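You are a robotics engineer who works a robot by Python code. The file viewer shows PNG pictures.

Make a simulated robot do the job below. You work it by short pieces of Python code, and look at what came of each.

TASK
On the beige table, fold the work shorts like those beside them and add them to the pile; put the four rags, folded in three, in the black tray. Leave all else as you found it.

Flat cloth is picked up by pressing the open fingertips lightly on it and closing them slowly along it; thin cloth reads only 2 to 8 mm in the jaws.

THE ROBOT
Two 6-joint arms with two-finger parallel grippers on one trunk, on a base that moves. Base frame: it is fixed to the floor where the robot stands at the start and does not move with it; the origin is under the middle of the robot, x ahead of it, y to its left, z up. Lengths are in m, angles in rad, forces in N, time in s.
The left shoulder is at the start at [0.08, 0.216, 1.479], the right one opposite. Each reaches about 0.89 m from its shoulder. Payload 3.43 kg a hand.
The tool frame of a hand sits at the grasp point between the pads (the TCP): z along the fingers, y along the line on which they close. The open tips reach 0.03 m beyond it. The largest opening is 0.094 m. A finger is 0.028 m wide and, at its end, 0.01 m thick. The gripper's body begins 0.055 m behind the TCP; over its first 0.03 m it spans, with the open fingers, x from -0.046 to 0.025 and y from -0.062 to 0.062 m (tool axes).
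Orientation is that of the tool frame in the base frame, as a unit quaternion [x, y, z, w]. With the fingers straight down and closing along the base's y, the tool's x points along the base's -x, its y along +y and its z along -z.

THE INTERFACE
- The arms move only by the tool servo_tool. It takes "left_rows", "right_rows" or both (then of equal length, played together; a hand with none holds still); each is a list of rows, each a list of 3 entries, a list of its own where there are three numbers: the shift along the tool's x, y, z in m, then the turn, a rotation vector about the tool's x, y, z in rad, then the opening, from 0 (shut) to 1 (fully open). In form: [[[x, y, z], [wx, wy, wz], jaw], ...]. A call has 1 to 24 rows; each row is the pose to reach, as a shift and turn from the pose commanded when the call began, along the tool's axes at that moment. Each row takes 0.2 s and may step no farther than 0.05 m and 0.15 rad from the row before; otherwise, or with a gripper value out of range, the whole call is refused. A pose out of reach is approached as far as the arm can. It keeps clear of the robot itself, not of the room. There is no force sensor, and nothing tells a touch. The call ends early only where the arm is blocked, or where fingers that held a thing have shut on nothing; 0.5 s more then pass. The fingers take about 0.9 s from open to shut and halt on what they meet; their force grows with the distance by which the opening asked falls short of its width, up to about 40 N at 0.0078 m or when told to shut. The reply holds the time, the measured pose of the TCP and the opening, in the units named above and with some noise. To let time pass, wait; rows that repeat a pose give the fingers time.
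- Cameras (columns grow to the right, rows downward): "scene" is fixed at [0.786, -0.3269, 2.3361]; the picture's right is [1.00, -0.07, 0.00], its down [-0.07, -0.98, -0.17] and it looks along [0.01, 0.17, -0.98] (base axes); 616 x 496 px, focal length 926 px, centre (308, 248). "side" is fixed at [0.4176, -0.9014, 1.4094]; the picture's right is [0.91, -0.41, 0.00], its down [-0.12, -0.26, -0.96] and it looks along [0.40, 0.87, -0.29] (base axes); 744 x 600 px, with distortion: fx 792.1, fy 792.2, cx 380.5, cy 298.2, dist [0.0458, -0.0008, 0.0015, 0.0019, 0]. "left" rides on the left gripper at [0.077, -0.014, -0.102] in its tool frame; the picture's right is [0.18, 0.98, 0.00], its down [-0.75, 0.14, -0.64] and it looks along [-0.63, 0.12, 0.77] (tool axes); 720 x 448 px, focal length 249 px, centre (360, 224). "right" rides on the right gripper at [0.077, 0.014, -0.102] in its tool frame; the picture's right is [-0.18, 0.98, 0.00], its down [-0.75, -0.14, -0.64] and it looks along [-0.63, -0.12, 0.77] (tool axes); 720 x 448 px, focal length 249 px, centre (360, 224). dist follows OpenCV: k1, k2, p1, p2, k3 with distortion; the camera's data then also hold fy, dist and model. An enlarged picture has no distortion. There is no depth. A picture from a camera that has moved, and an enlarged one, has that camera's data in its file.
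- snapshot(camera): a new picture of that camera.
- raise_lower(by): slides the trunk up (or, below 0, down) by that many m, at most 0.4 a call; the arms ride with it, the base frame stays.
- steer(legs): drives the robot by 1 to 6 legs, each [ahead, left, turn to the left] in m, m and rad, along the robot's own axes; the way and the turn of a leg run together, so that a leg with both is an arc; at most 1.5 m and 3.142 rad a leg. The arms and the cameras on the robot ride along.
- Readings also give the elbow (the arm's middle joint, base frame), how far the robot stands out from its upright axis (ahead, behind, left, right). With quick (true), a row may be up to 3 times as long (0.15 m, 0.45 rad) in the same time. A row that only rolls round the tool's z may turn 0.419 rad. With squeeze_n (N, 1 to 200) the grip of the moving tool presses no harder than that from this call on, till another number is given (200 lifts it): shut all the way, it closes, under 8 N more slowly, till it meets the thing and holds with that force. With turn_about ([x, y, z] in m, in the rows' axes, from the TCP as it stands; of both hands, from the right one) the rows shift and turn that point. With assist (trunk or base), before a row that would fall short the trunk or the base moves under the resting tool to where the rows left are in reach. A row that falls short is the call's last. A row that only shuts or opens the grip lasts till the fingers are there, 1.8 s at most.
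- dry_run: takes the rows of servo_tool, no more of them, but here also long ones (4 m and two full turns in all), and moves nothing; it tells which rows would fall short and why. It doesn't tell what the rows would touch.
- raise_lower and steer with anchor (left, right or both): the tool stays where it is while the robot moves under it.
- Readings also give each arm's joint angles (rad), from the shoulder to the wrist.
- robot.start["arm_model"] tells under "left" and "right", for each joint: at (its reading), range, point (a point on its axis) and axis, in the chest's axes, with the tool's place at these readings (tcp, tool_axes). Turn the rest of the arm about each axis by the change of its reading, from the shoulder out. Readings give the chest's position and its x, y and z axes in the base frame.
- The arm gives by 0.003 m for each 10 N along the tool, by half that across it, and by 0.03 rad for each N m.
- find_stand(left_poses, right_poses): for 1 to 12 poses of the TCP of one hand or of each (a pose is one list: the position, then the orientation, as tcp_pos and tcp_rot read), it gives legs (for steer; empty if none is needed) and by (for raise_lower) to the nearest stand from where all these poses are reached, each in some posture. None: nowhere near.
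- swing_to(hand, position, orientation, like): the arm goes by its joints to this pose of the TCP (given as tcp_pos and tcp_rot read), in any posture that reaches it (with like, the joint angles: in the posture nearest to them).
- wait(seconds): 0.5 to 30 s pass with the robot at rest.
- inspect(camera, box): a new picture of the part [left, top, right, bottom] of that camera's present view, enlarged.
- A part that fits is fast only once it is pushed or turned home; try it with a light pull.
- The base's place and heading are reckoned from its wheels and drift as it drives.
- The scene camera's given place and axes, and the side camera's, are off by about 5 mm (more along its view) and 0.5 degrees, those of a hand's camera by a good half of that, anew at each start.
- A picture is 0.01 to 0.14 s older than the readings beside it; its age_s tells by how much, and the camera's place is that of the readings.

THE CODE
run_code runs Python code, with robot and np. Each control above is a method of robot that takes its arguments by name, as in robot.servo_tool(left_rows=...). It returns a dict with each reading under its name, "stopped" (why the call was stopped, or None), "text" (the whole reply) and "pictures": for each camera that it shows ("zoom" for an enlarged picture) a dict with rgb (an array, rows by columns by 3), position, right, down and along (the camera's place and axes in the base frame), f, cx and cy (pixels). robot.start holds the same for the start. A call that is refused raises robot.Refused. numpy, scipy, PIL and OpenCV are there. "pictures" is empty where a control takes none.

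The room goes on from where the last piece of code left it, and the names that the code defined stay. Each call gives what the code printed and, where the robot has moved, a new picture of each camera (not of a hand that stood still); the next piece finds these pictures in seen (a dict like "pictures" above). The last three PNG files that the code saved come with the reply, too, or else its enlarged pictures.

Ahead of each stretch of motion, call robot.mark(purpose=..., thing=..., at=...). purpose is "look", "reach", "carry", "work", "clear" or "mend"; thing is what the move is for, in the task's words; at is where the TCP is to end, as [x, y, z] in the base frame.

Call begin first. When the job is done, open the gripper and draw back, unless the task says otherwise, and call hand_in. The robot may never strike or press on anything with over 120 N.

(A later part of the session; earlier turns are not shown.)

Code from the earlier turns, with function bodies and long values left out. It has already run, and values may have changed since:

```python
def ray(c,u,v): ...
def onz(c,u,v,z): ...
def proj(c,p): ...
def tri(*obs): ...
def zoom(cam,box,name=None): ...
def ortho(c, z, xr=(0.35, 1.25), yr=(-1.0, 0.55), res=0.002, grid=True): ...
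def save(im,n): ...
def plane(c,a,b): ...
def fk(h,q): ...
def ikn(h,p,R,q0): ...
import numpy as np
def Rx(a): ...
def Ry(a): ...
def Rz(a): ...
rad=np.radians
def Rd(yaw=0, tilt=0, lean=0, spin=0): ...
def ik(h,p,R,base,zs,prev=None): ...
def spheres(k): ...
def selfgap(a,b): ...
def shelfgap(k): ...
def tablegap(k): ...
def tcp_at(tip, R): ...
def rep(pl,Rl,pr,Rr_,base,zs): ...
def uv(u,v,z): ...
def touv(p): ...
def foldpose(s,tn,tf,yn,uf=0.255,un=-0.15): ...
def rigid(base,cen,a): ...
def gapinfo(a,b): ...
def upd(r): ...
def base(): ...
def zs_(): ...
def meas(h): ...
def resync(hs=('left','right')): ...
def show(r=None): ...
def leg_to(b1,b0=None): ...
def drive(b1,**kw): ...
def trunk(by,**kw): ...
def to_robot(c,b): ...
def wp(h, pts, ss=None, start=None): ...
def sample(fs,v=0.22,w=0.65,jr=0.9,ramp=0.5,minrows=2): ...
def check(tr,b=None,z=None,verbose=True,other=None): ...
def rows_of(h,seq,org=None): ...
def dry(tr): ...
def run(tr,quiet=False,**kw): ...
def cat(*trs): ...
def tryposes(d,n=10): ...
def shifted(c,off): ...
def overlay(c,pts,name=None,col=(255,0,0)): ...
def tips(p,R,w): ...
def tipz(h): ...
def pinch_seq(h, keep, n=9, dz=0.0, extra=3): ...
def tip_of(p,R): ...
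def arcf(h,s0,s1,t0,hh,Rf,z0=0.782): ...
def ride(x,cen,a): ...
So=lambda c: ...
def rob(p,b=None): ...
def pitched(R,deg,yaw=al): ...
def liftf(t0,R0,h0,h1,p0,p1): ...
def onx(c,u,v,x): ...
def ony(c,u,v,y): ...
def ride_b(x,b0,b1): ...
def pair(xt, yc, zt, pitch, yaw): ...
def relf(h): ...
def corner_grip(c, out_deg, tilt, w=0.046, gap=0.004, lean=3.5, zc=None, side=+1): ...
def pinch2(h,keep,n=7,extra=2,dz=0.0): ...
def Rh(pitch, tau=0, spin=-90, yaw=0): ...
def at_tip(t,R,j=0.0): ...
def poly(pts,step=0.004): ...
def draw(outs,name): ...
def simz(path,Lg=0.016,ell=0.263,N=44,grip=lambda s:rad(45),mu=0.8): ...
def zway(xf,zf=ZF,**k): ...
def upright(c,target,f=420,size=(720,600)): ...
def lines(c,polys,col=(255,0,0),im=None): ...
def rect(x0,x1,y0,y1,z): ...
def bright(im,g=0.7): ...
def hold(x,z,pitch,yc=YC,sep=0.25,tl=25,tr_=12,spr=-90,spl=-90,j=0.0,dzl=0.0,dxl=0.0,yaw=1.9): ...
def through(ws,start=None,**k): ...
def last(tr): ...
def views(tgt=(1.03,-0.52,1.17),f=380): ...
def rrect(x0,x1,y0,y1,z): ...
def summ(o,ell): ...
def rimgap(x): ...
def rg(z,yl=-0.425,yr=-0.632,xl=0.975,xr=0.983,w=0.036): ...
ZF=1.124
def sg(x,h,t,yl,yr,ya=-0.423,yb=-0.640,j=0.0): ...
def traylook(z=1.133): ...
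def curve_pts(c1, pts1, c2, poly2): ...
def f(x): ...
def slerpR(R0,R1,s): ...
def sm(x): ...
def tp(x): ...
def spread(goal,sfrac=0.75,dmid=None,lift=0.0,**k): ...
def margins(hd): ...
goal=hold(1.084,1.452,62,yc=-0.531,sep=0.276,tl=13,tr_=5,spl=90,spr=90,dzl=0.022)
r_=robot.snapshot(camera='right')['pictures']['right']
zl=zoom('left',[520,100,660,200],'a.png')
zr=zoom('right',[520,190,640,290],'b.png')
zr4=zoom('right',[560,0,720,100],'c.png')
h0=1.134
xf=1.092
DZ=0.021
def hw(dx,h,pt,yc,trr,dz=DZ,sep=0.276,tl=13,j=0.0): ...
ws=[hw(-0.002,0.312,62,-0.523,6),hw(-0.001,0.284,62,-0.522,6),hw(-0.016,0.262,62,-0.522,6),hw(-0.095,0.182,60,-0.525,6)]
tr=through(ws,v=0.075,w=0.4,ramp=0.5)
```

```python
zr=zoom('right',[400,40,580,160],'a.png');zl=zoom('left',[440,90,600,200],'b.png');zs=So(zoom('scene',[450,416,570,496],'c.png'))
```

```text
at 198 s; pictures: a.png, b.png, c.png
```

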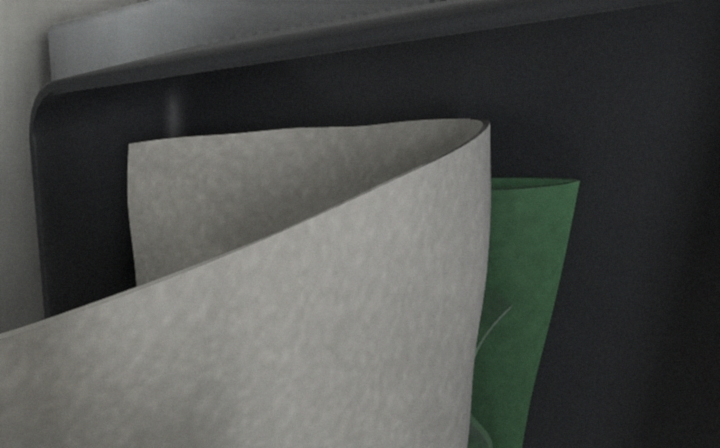

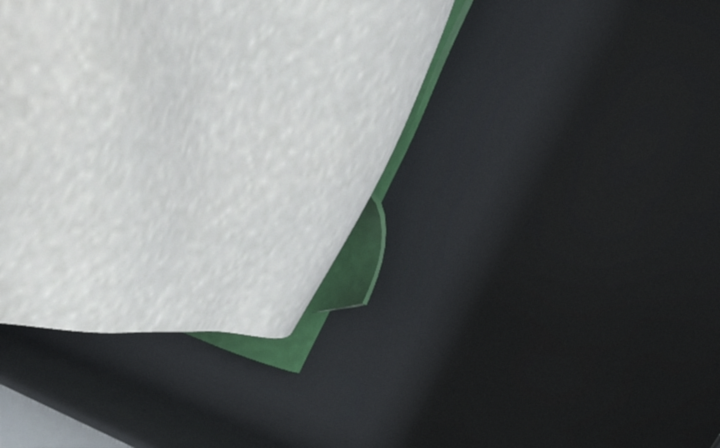

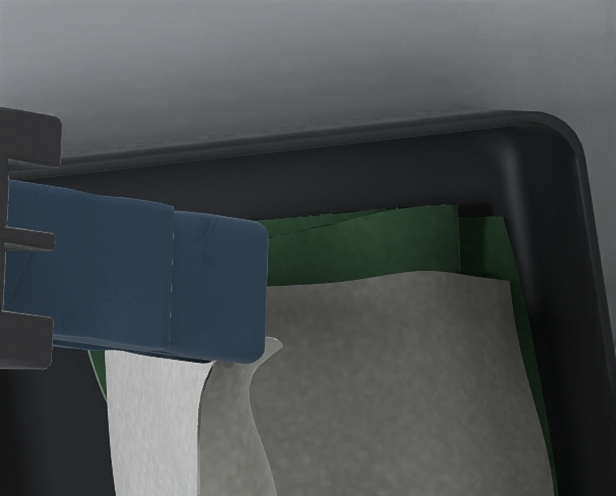

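```python
print('R free corner',onz(zr,129,143,1.135),'R foot',[onz(zr,490,125,z) for z in (1.14,1.15,1.16)],'green front R',onz(zr,579,181,1.13))
print('L free corner',onz(zs,510,281,1.132),'green BL',onz(zs,502,217,1.126))
print('L foot',[onz(zl,291,335,z) for z in (1.14,1.15,1.16)],'green front L',onz(zl,299,372,1.127))
l=robot.snapshot(camera='left')['pictures']['left'];r_=robot.snapshot(camera='right')['pictures']['right']
print('foot L cam',[onz(l,u,v,1.15).round(3) for u,v in [(520,148),(535,110),(548,80),(562,40),(578,5)]])
print('foot R cam',[onz(r_,u,v,1.15).round(3) for u,v in [(524,100),(521,140),(514,190),(505,245)]])
print('rim',onz(zs,530,117,1.177),onz(zs,578,160,1.177),onz(zr,60,88,1.177),onz(zr,33,130,1.177))
```

```text
R free corner [ 1.1205 -0.6893  1.135 ] R foot [array([ 1.0087, -0.6932,  1.14  ]), array([ 1.0024, -0.695 ,  1.15  ]), array([ 0.9962, -0.6967,  1.16  ])] green front R [ 0.9944 -0.6814  1.13  ]
L free corner [ 1.0951 -0.4045  1.132 ] green BL [ 1.0964 -0.3892  1.126 ]
L foot [array([ 0.9989, -0.393 ,  1.14  ]), array([ 0.9942, -0.3947,  1.15  ]), array([ 0.9894, -0.3964,  1.16  ])] green front L [ 0.999  -0.3831  1.127 ]
foot L cam [array([ 0.99 , -0.419,  1.15 ]), array([ 0.993, -0.451,  1.15 ]), array([ 0.994, -0.473,  1.15 ]), array([ 0.998, -0.5  ,  1.15 ]), array([ 0.998, -0.521,  1.15 ])]
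foot R cam [array([ 0.999, -0.678,  1.15 ]), array([ 0.995, -0.648,  1.15 ]), array([ 0.992, -0.604,  1.15 ]), array([ 0.989, -0.54 ,  1.15 ])]
rim [ 1.0931 -0.3638  1.177 ] [ 1.1034 -0.3747  1.177 ] [ 1.0985 -0.7094  1.177 ] [ 1.1107 -0.7003  1.177 ]
at 198 s; pictures: none, as the robot has not moved
```

```python
ws=[hw(-0.070,0.172,60,-0.527,7),hw(-0.032,0.124,61,-0.531,10),hw(0.004,0.074,61,-0.535,12,dz=0.019,sep=0.274)]
tr=through(ws,v=0.07,w=0.4,ramp=0.5)
check(tr);print(min(rimgap(a) for a in tr['left']),min(rimgap(a) for a in tr['right']))
if 'every row' in dry(tr)['text']:
    r=run(tr)
zr=zoom('right',[300,40,620,240],'a.png');zl=zoom('left',[320,60,560,240],'b.png')
```

```text
14 rows {'self': (0.111, 13), 'Lreach': (0.026, 13), 'Llim': (0.653, 0), 'Lshelf': (0.075, 13), 'Ltable': (0.408, 0), 'Lsing': (0.872, 13), 'Rreach': (0.015, 13), 'Rlim': (0.606, 13), 'Rshelf': (0.056, 13), 'Rtable': (0.402, 0), 'Rsing': (0.679, 13), 'L-dq': (-0.067, 11), 'R-dq': (-0.084, 11)}
0.01835621146058695 0.013667460690900416
DRY: every row is in reach
t 201.0 base [ 0.2714 -0.1254 -0.217 ] zs 1.429 | L [ 1.065  -0.3909  1.2211] err(mm) [-0.7  1.3 -1.1] 0.3deg w 0.0018 | R [ 1.075  -0.6671  1.2025] err(mm) [ 0.3 -0.6 -0.7] 0.2deg w 0.0021
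at 201 s; pictures: scene, right, left, side, a.png, b.png
```

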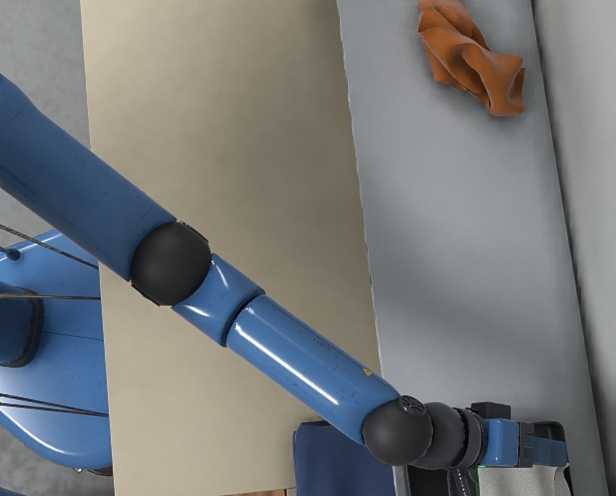

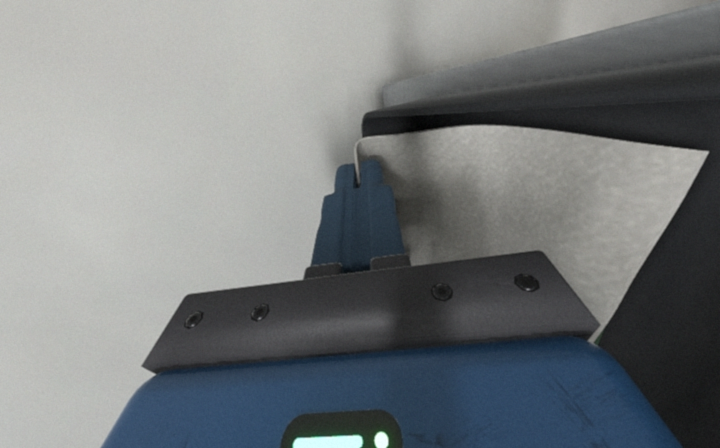

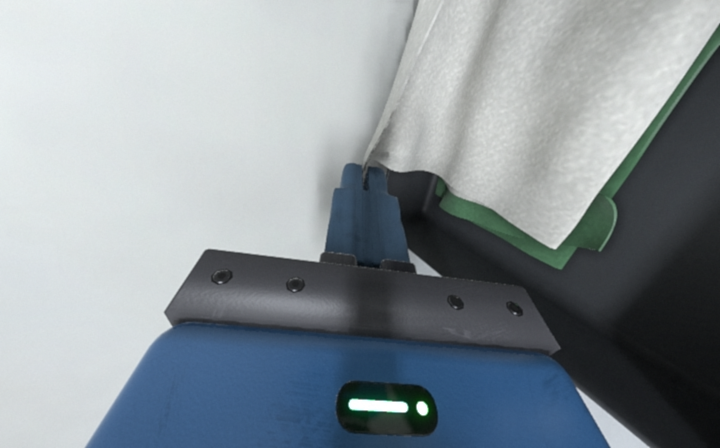

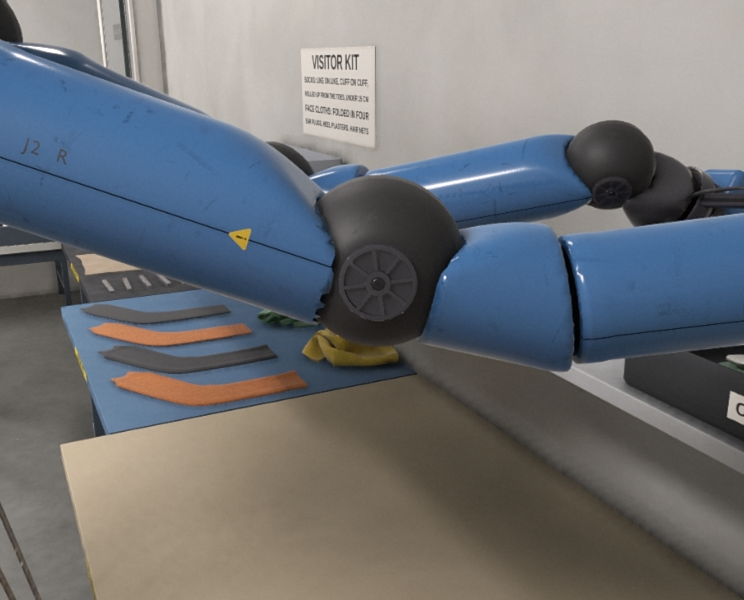

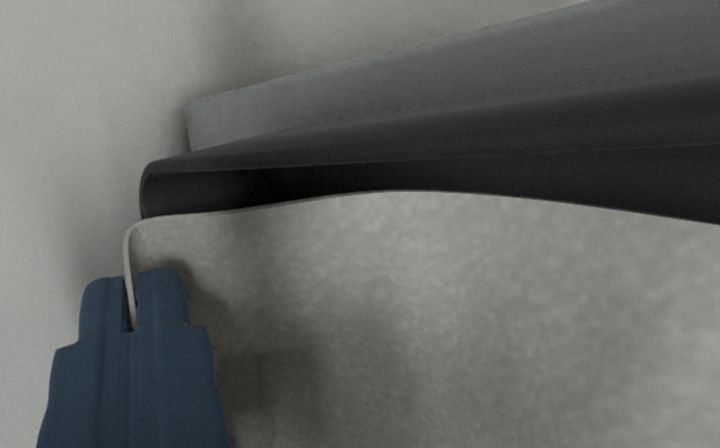

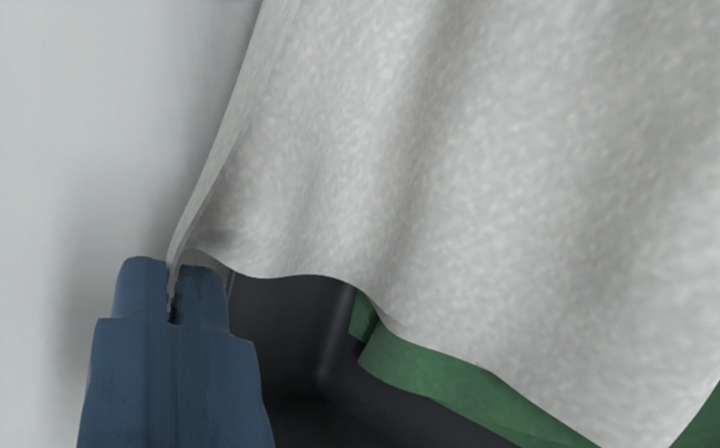

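```python
l=robot.snapshot(camera='left')['pictures']['left'];r_=robot.snapshot(camera='right')['pictures']['right']
print('near fold L',[onz(l,u,v,1.139).round(3) for u,v in [(555,248),(600,192),(650,125),(700,50)]])
print('near fold R',[onz(r_,u,v,1.138).round(3) for u,v in [(710,152),(680,205),(640,265),(600,340)]])
print('left edge on y=-0.403',[ony(l,u,v,-0.403).round(3) for u,v in [(385,165),(400,171),(425,171),(440,178),(455,195),(490,207),(555,248)]])
print('left edge on z=1.142',[onz(l,u,v,1.142).round(3) for u,v in [(425,171),(440,178),(455,195),(490,207),(555,248)]])
print('right edge on z=1.142',[onz(r_,u,v,1.142).round(3) for u,v in [(440,128),(480,124),(550,128),(620,138),(710,152)]])
print('right edge on y=-.697',[ony(r_,u,v,-0.697).round(3) for u,v in [(358,140),(400,135),(440,128),(480,124)]])
zs=So(zoom('scene',[470,416,590,496],'c.png'))
```

```text
near fold L [array([ 1.005, -0.396,  1.139]), array([ 1.003, -0.429,  1.139]), array([ 1.002, -0.458,  1.139]), array([ 1.003, -0.482,  1.139])]
near fold R [array([ 0.987, -0.694,  1.138]), array([ 0.987, -0.679,  1.138]), array([ 0.989, -0.655,  1.138]), array([ 0.99 , -0.612,  1.138])]
left edge on y=-0.403 [array([ 1.111, -0.403,  1.174]), array([ 1.099, -0.403,  1.17 ]), array([ 1.1  , -0.403,  1.144]), array([ 1.086, -0.403,  1.143]), array([ 1.058, -0.403,  1.159]), array([ 1.04 , -0.403,  1.149]), array([ 1.001, -0.403,  1.158])]
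left edge on z=1.142 [array([ 1.102, -0.402,  1.142]), array([ 1.086, -0.403,  1.142]), array([ 1.069, -0.397,  1.142]), array([ 1.044, -0.401,  1.142]), array([ 1.004, -0.397,  1.142])]
right edge on z=1.142 [array([ 1.082, -0.696,  1.142]), array([ 1.056, -0.699,  1.142]), array([ 1.025, -0.699,  1.142]), array([ 1.004, -0.697,  1.142]), array([ 0.986, -0.695,  1.142])]
right edge on y=-.697 [array([ 1.105, -0.697,  1.183]), array([ 1.089, -0.697,  1.165]), array([ 1.079, -0.697,  1.145]), array([ 1.063, -0.697,  1.133])]
at 201 s; pictures: c.png
```

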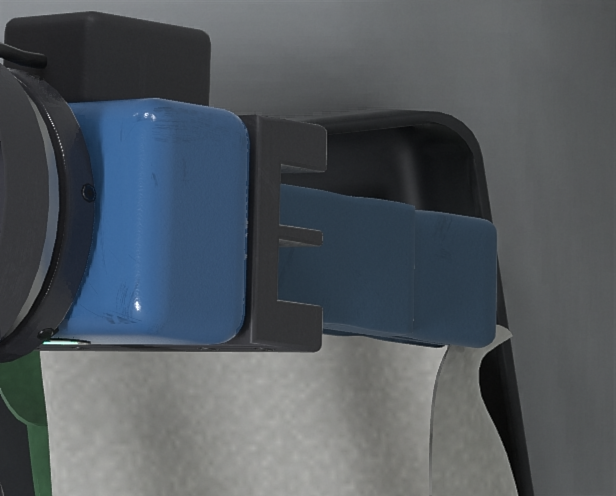

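```python
g=hold(1.099,1.277,63,yc=-0.535,sep=0.272,tl=13,tr_=12,spl=90,spr=90,dzl=-0.024)
tr=through([g],v=0.06,w=0.4,ramp=0.5)
check(tr)
robot.mark(purpose="mend",thing="white rag",at=[float(v) for v in g['right'][0]])
r=run(tr)
zr=zoom('right',[340,40,660,260],'a.png')
```

```text
10 rows {'self': (0.111, 0), 'Lreach': (0.027, 0), 'Llim': (0.684, 0), 'Lshelf': (0.077, 0), 'Ltable': (0.424, 0), 'Lsing': (0.874, 0), 'Rreach': (0.016, 0), 'Rlim': (0.615, 0), 'Rshelf': (0.059, 0), 'Rtable': (0.406, 0), 'Rsing': (0.686, 0), 'L-dq': (-0.008, 2), 'R-dq': (-0.024, 2)}
t 203.4 base [ 0.2714 -0.1254 -0.217 ] zs 1.429 | L [ 1.0673 -0.3925  1.2647] err(mm) [-0.9  0.7 -1.6] 0.5deg w 0.0018 | R [ 1.0776 -0.6655  1.289 ] err(mm) [ 0.4  0.1 -1.3] 0.3deg w 0.0021
at 204 s; pictures: scene, right, left, side, a.png
```

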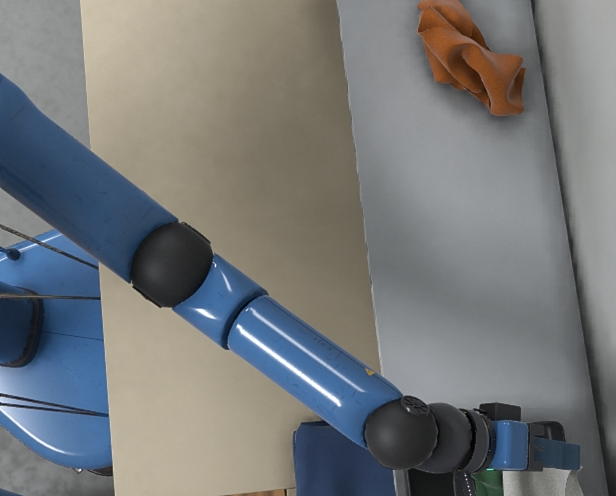

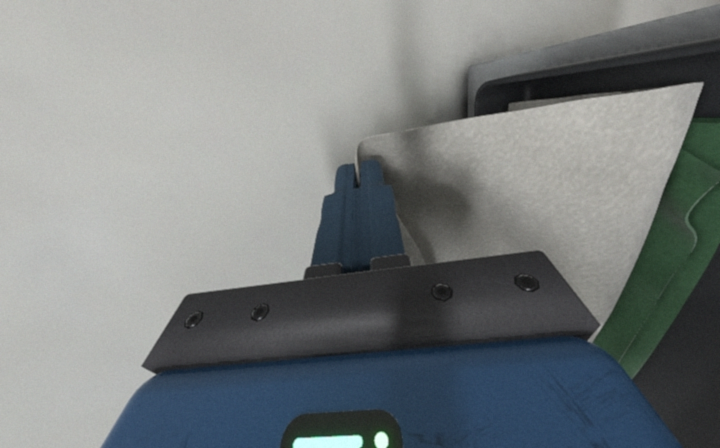

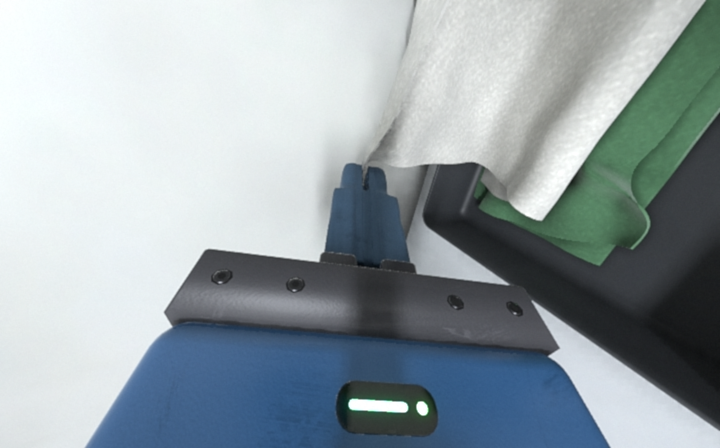

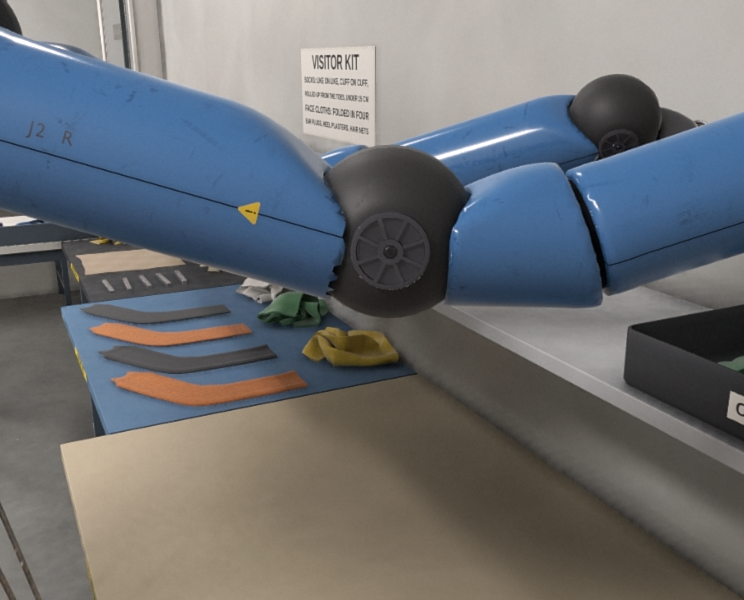

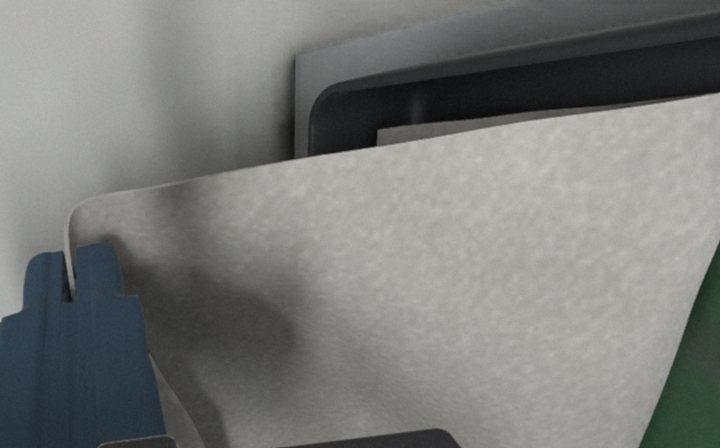

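```python
l=robot.snapshot(camera='left')['pictures']['left'];r_=robot.snapshot(camera='right')['pictures']['right']
zl=zoom('left',[420,120,660,280],'a.png');zs=So(zoom('scene',[470,436,590,496],'b.png'));zsd=So(zoom('side',[660,290,744,400],'c.png'))
for z in (1.14,1.155,1.17):
    print(z,'L',[onz(l,u,v,z).round(3) for u,v in [(541,220),(590,150),(650,72),(700,8)]])
    print(z,'R',[onz(r_,u,v,z).round(3) for u,v in [(703,83),(680,150),(645,240),(603,332)]])
print(onz(zr,377,129,1.135),onz(zr,377,129,1.15))
```

```text
1.14 L [array([ 1.037, -0.396,  1.14 ]), array([ 1.034, -0.444,  1.14 ]), array([ 1.03 , -0.484,  1.14 ]), array([ 1.028, -0.508,  1.14 ])]
1.14 R [array([ 1.02 , -0.698,  1.14 ]), array([ 1.018, -0.669,  1.14 ]), array([ 1.016, -0.617,  1.14 ]), array([ 1.016, -0.534,  1.14 ])]
1.155 L [array([ 1.032, -0.4  ,  1.155]), array([ 1.03 , -0.445,  1.155]), array([ 1.026, -0.481,  1.155]), array([ 1.023, -0.504,  1.155])]
1.155 R [array([ 1.016, -0.7  ,  1.155]), array([ 1.014, -0.673,  1.155]), array([ 1.012, -0.625,  1.155]), array([ 1.012, -0.549,  1.155])]
1.17 L [array([ 1.027, -0.405,  1.17 ]), array([ 1.025, -0.445,  1.17 ]), array([ 1.021, -0.478,  1.17 ]), array([ 1.019, -0.499,  1.17 ])]
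1.17 R [array([ 1.012, -0.702,  1.17 ]), array([ 1.01 , -0.677,  1.17 ]), array([ 1.009, -0.633,  1.17 ]), array([ 1.008, -0.564,  1.17 ])]
[ 1.1177 -0.6908  1.135 ] [ 1.1063 -0.6933  1.15  ]
at 204 s; pictures: a.png, b.png, c.png
```

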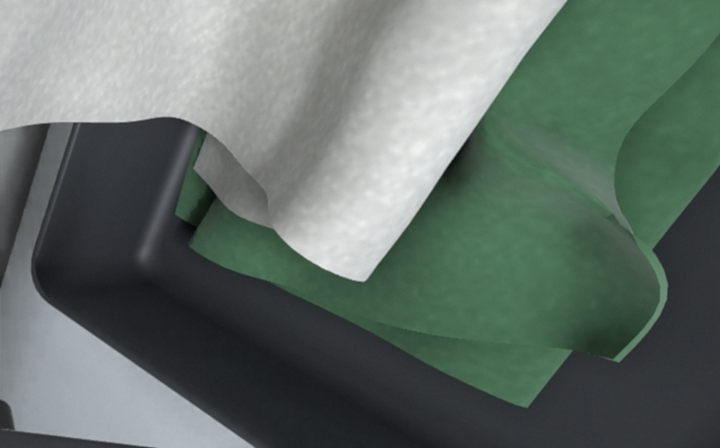

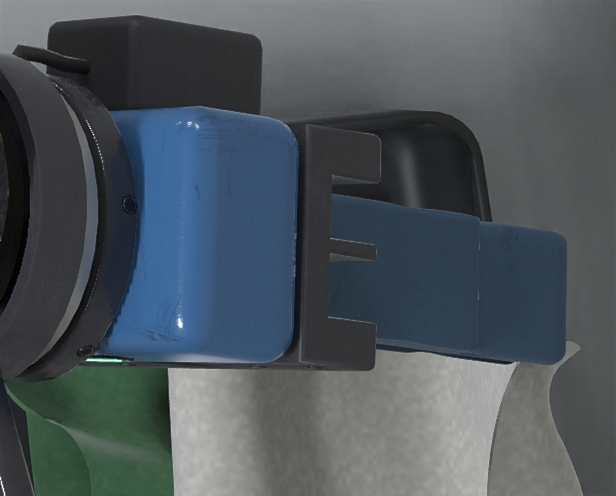

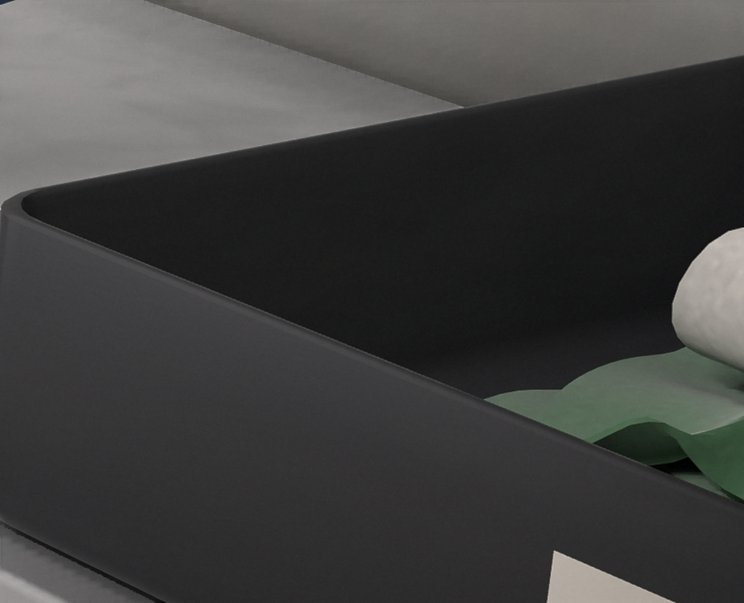

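```python
try:
    import numba;print('numba')
except Exception as e: print(e)
import shutil;print(shutil.which('gcc'))
print(onx(zsd,672,305,1.03), ony(zsd,672,305,-0.40),ony(zsd,740,230,-0.40),ony(zsd,690,347,-0.40))
```

```text
No module named 'numba'
None
[ 1.03   -0.4071  1.1513] [ 1.0387 -0.4     1.1476] [ 1.0528 -0.4     1.1593] [ 1.0446 -0.4     1.1389]
at 204 s; pictures: none, as the robot has not moved
```

```python
import time
from scipy.optimize import minimize
def front(o): 
    x,z,_=o;dx=np.sign(np.diff(x));i=np.where(dx[1:]!=dx[:-1])[0]+1;return np.round(x[i],3),np.round(z[i],3)
P1=poly([(-0.004,0.282),(-0.012,0.272),(-0.022,0.258),(-0.102,0.179)],0.005)
P2=poly([(-0.102,0.179),(-0.077,0.169),(-0.04,0.121),(-0.004,0.071)],0.005)
P3=poly([(-0.004,0.071),(-0.001,0.115)],0.005)
for Lg in (0.016,0.022,0.028):
    t=time.time()
    o=simz(np.r_[P1,P2,P3],Lg=Lg,ell=0.288,grip=lambda s:rad(40))
    print(Lg,front(o[len(P1)-1]),front(o[len(P1)+len(P2)-1]),front(o[-1]),round(time.time()-t,1))
```

```text
0.016 (array([-0.117, -0.101]), array([0.022, 0.165])) (array([-0.103,  0.007]), array([0.004, 0.02 ])) (array([-0.096, -0.   ]), array([0.006, 0.108])) 1.2
0.022 (array([-0.119, -0.1  ]), array([0.029, 0.165])) (array([-0.102,  0.007]), array([0.007, 0.027])) (array([-0.088,  0.003]), array([0.008, 0.088])) 1.0
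0.028 (array([-0.121, -0.098]), array([0.037, 0.159])) (array([-0.103,  0.005]), array([0.014, 0.04 ])) (array([-0.099,  0.004]), array([0.012, 0.089])) 0.9
at 204 s; pictures: none, as the robot has not moved
```

```python
g=hold(1.100,1.218,62,yc=-0.535,sep=0.274,tl=13,tr_=12,spl=90,spr=90,dzl=-0.006)
tr=through([g],v=0.05,w=0.4,ramp=0.5)
check(tr)
robot.mark(purpose="work",thing="white rag",at=[float(v) for v in g['right'][0]])
r=run(tr)
```

```text
9 rows {'self': (0.114, 8), 'Lreach': (0.025, 8), 'Llim': (0.673, 8), 'Lshelf': (0.077, 8), 'Ltable': (0.424, 8), 'Lsing': (0.852, 8), 'Rreach': (0.018, 8), 'Rlim': (0.64, 8), 'Rshelf': (0.083, 8), 'Rtable': (0.43, 8), 'Rsing': (0.717, 8), 'L-dq': (-0.011, 6), 'R-dq': (-0.018, 6)}
t 206.0 base [ 0.2714 -0.1254 -0.217 ] zs 1.429 | L [ 1.0682 -0.3918  1.2244] err(mm) [-1.2  0.4 -1.3] 0.4deg w 0.0018 | R [ 1.0781 -0.6674  1.2307] err(mm) [-0.3 -0.9 -1.1] 0.2deg w 0.0021
at 206 s; pictures: scene, right, left, side
```

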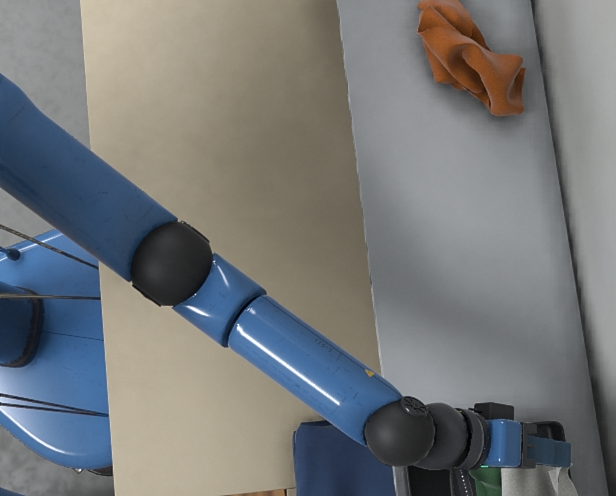

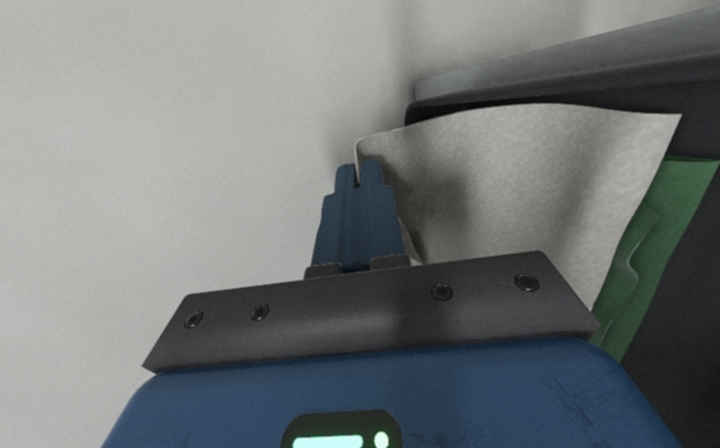

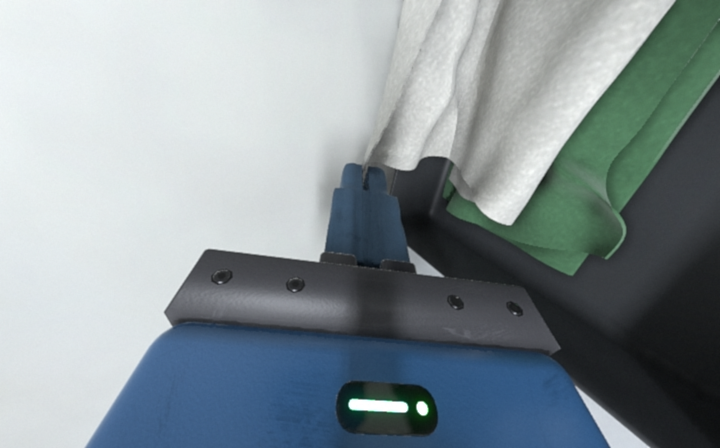

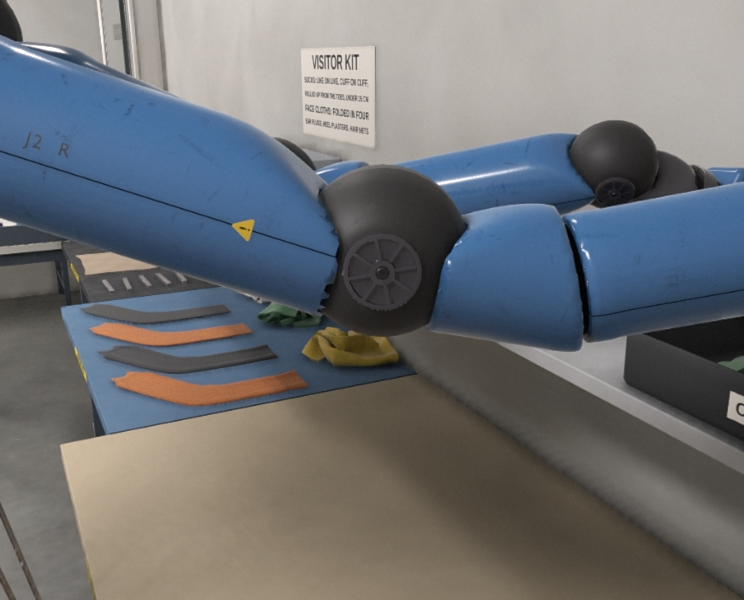

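```python
zl=zoom('left',[350,110,550,240],'a.png');zs=So(zoom('scene',[470,436,590,496],'b.png'));zr=zoom('right',[340,60,720,300],'c.png')
l=robot.snapshot(camera='left')['pictures']['left'];r_=robot.snapshot(camera='right')['pictures']['right']
print('L',[onz(l,u,v,1.15).round(3) for u,v in [(512,225),(560,155),(620,70),(670,3)]])
print('R',[onz(r_,u,v,1.148).round(3) for u,v in [(682,114),(650,190),(615,250),(595,310)]])
```

```text
L [array([ 1.03, -0.4 ,  1.15]), array([ 1.027, -0.44 ,  1.15 ]), array([ 1.024, -0.474,  1.15 ]), array([ 1.021, -0.494,  1.15 ])]
R [array([ 1.003, -0.7  ,  1.148]), array([ 1.003, -0.675,  1.148]), array([ 1.006, -0.646,  1.148]), array([ 1.004, -0.611,  1.148])]
at 206 s; pictures: a.png, b.png, c.png
```

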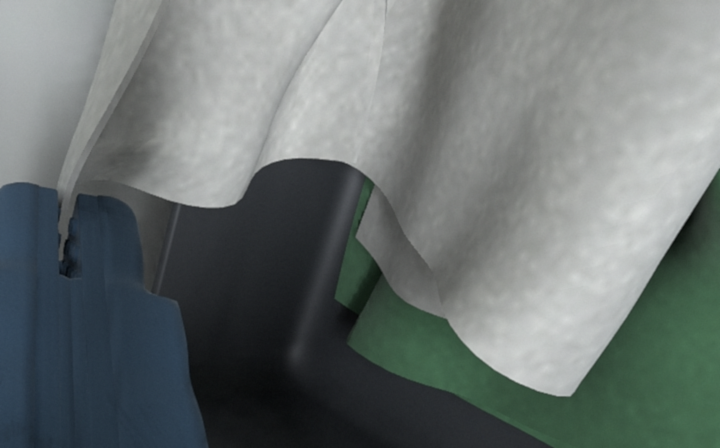

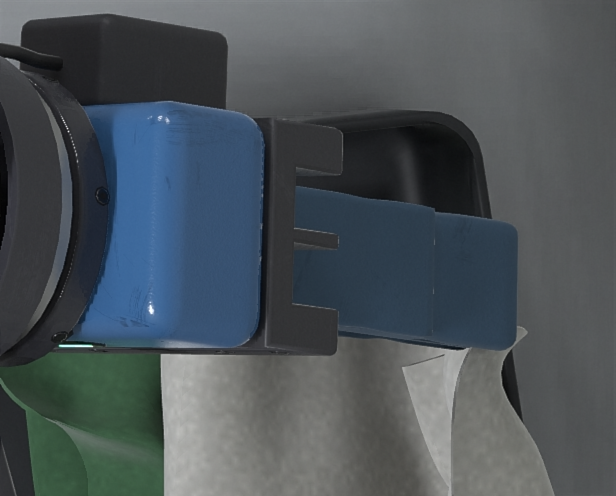

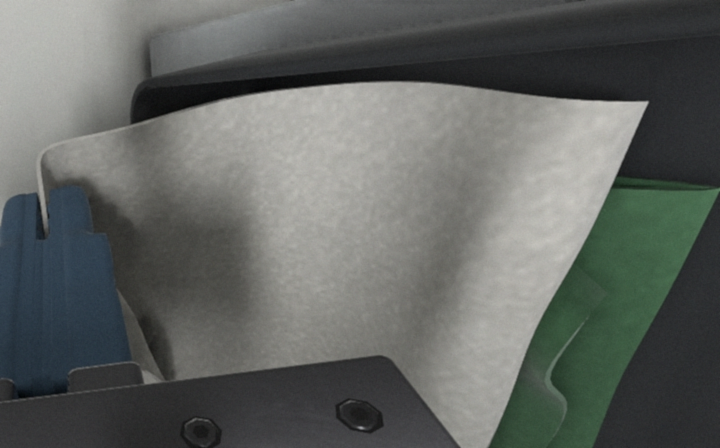

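```python
def h2(xl,zl_,xr,zr_,pt,yc,trr,sep=0.274,tl=13,j=0.0,ptr=None):
    return dict(left=at_tip((xl,yc+sep/2,zl_),Rh(pt,tl,90,1.9),j),right=at_tip((xr,yc-sep/2,zr_),Rh(pt if ptr is None else ptr,trr,90,1.9),j))
ws=[h2(1.072,1.288,1.078,1.272,61,-0.532,10),h2(1.025,1.342,1.030,1.306,60,-0.528,7),h2(0.990,1.317,1.006,1.301,60,-0.526,6)]
tr=through(ws,v=0.08,w=0.4,ramp=0.5)
check(tr);print(max(np.linalg.norm(tp(a)-tp(b)) for a,b in zip(tr['left'],tr['right'])))
robot.mark(purpose="mend",thing="white rag",at=[float(v) for v in ws[-1]['left'][0]])
r=run(tr)
zs=So(zoom('scene',[450,416,570,496],'a.png'))
```

```text
15 rows {'self': (0.114, 0), 'Lreach': (0.026, 0), 'Llim': (0.639, 14), 'Lshelf': (0.082, 0), 'Ltable': (0.407, 14), 'Lsing': (0.864, 0), 'Rreach': (0.019, 0), 'Rlim': (0.655, 0), 'Rshelf': (0.087, 0), 'Rtable': (0.407, 14), 'Rsing': (0.731, 0), 'L-dq': (-0.065, 11), 'R-dq': (-0.063, 11)}
0.27729579637656365
t 209.4 base [ 0.2714 -0.1254 -0.217 ] zs 1.429 | L [ 0.9636 -0.3829  1.3305] err(mm) [-0.9  0.2 -1.1] 0.3deg w 0.0018 | R [ 0.9803 -0.6615  1.315 ] err(mm) [ 0.2 -0.8 -0.9] 0.1deg w 0.0021
at 210 s; pictures: scene, right, left, side, a.png
```

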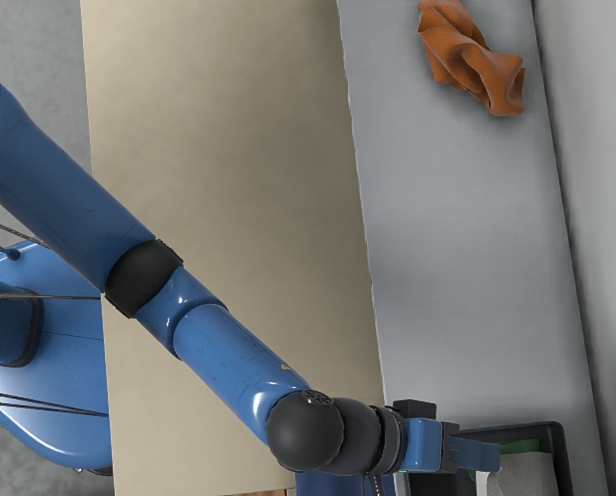

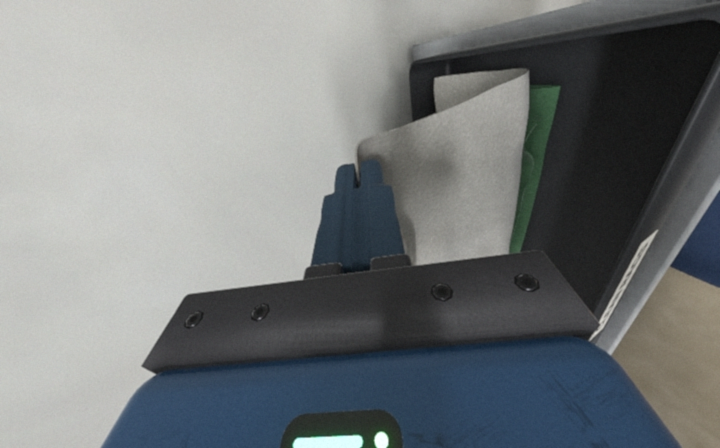

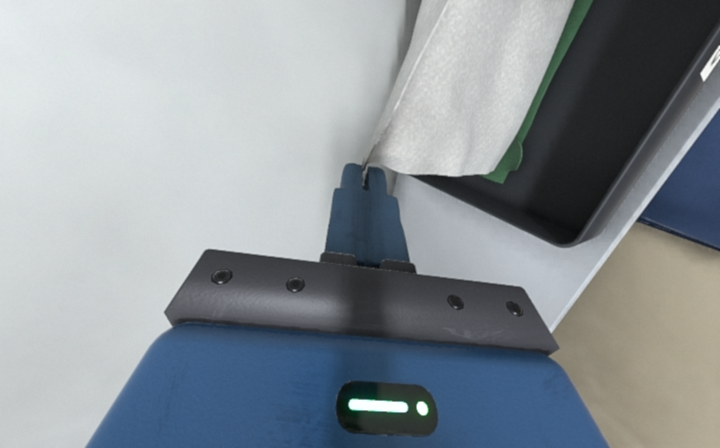

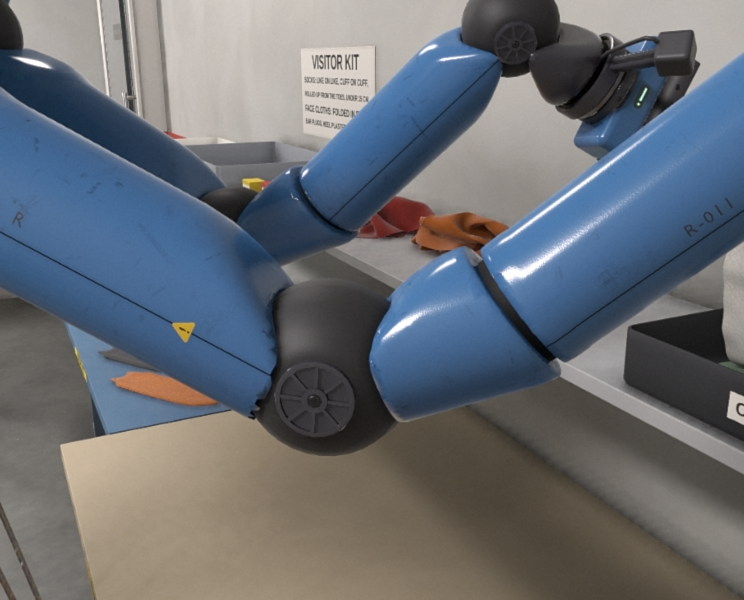

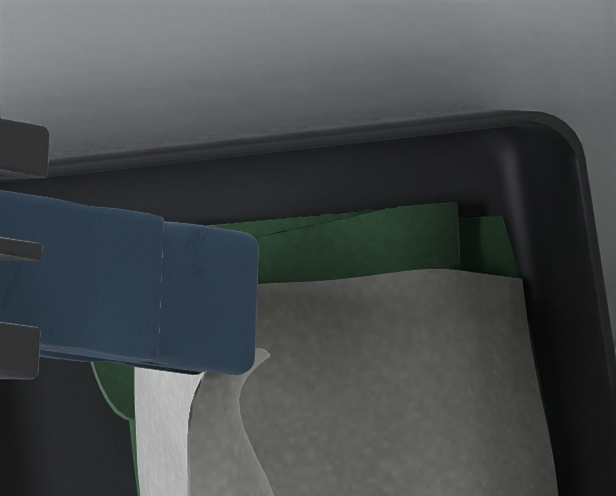

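```python
ws=[h2(1.012,1.297,1.031,1.298,60,-0.528,7),h2(1.052,1.250,1.068,1.256,61,-0.532,10),h2(1.092,1.205,1.104,1.207,61,-0.535,12)]
tr=through(ws,v=0.07,w=0.4,ramp=0.5)
check(tr);print(min(rimgap(a) for a in tr['left']),min(rimgap(a) for a in tr['right']))
robot.mark(purpose="work",thing="white rag",at=[float(v) for v in ws[-1]['left'][0]])
r=run(tr)
```

```text
14 rows {'self': (0.112, 13), 'Lreach': (0.026, 13), 'Llim': (0.65, 0), 'Lshelf': (0.072, 13), 'Ltable': (0.407, 0), 'Lsing': (0.863, 13), 'Rreach': (0.015, 13), 'Rlim': (0.607, 13), 'Rshelf': (0.074, 13), 'Rtable': (0.409, 0), 'Rsing': (0.705, 13), 'L-dq': (-0.072, 11), 'R-dq': (-0.078, 11)}
0.016292207569808804 0.019272276508316213
t 212.8 base [ 0.2714 -0.1253 -0.217 ] zs 1.429 | L [ 1.0654 -0.391   1.2176] err(mm) [-0.8  1.1 -1.6] 0.6deg w 0.0018 | R [ 1.0787 -0.6671  1.2204] err(mm) [ 0.6 -0.5 -0.8] 0.3deg w 0.0021
at 213 s; pictures: scene, right, left, side
```

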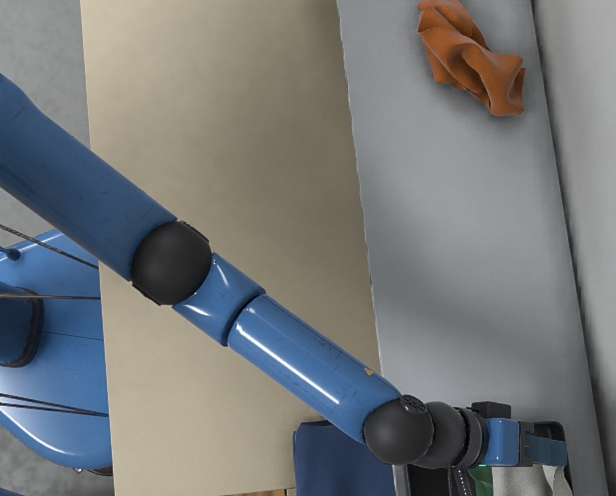

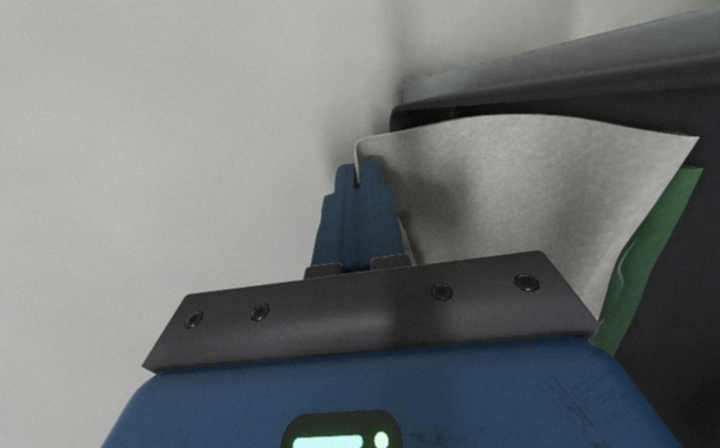

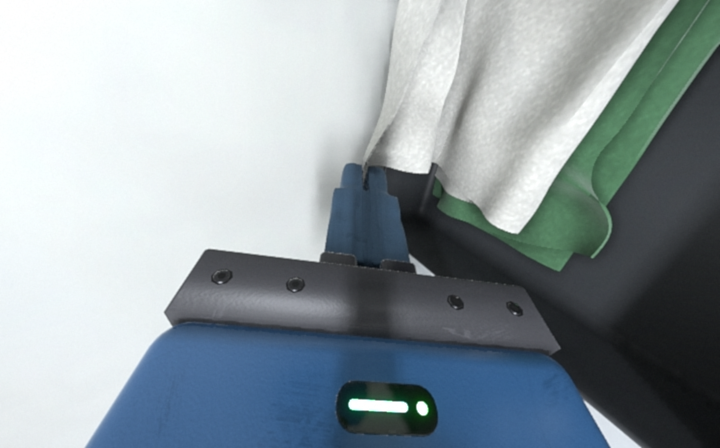

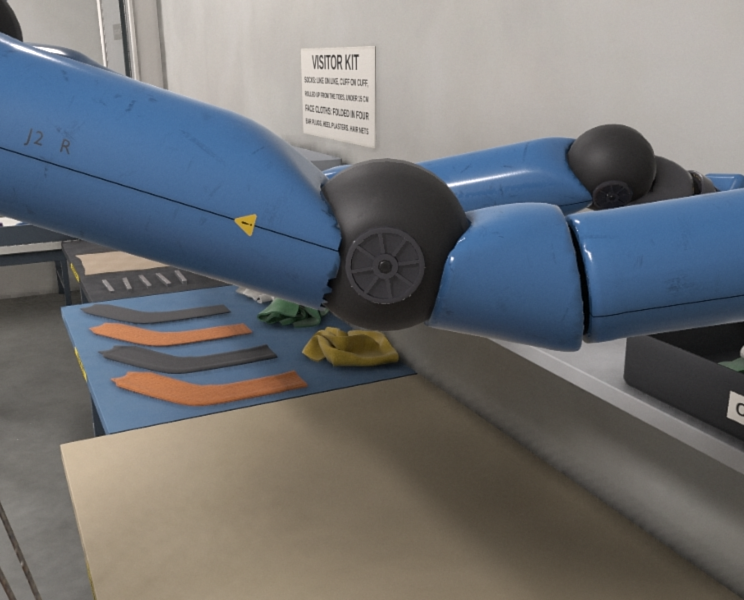

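```python
zl=zoom('left',[350,110,570,260],'a.png');zs=So(zoom('scene',[470,436,590,496],'b.png'));zsd=So(zoom('side',[660,290,744,400],'c.png'))
l=robot.snapshot(camera='left')['pictures']['left'];r_=robot.snapshot(camera='right')['pictures']['right']
print('L',[onz(l,u,v,1.147).round(3) for u,v in [(517,233),(565,165),(620,85),(675,5)]])
print('R',[onz(r_,u,v,1.143).round(3) for u,v in [(698,138),(660,195),(622,255),(597,320)]])
```

```text
L [array([ 1.021, -0.398,  1.147]), array([ 1.018, -0.436,  1.147]), array([ 1.016, -0.468,  1.147]), array([ 1.014, -0.492,  1.147])]
R [array([ 0.996, -0.695,  1.143]), array([ 0.999, -0.675,  1.143]), array([ 1.001, -0.648,  1.143]), array([ 1.   , -0.61 ,  1.143])]
at 213 s; pictures: a.png, b.png, c.png
```

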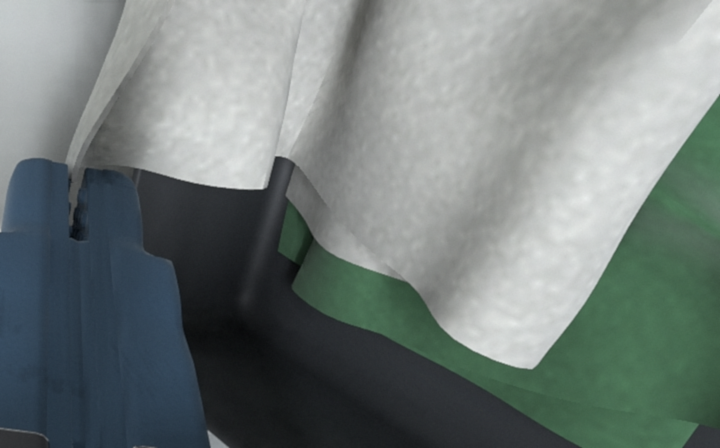

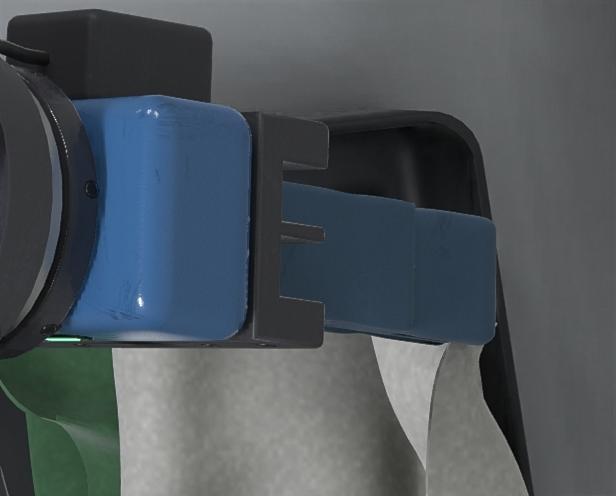

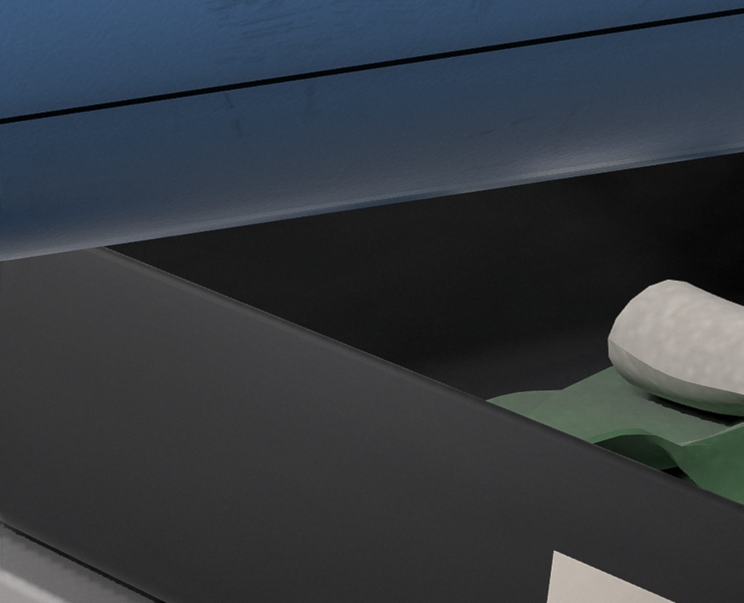

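```python
ws=[h2(1.060,1.202,1.081,1.198,57,-0.536,12,sep=0.273),h2(1.028,1.190,1.055,1.184,52,-0.537,12,sep=0.272),h2(1.008,1.180,1.038,1.175,47,-0.537,12,sep=0.271)]
tr=through(ws,v=0.05,w=0.3,ramp=0.5)
check(tr);print([round(rimgap(a),3) for a in tr['left']],[round(rimgap(a),3) for a in tr['right']])
if min(rimgap(a) for a in tr['left']+tr['right'])>0.007 and 'every row' in dry(tr)['text']:
    robot.mark(purpose="work",thing="white rag",at=[float(v) for v in ws[-1]['left'][0]])
    r=run(tr)
```

```text
11 rows {'self': (0.097, 10), 'Lreach': (0.027, 0), 'Llim': (0.683, 0), 'Lshelf': (0.052, 10), 'Ltable': (0.401, 10), 'Lsing': (0.878, 0), 'Rreach': (0.017, 0), 'Rlim': (0.627, 0), 'Rshelf': (0.047, 10), 'Rtable': (0.415, 8), 'Rsing': (0.722, 0), 'L-dq': (-0.052, 2), 'R-dq': (-0.054, 2)}
[0.017, 0.017, 0.018, 0.018, 0.018, 0.017, 0.016, 0.014, 0.013, 0.011, 0.01] [0.02, 0.023, 0.021, 0.019, 0.018, 0.017, 0.016, 0.017, 0.017, 0.017, 0.016]
DRY: every row is in reach
t 215.4 base [ 0.2714 -0.1254 -0.217 ] zs 1.429 | L [ 0.9851 -0.3949  1.1989] err(mm) [-1.3  0.6 -1. ] 0.2deg w 0.0018 | R [ 1.0161 -0.6676  1.1942] err(mm) [-0.2 -0.6 -0.8] 0.2deg w 0.0021
at 216 s; pictures: scene, right, left, side
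```

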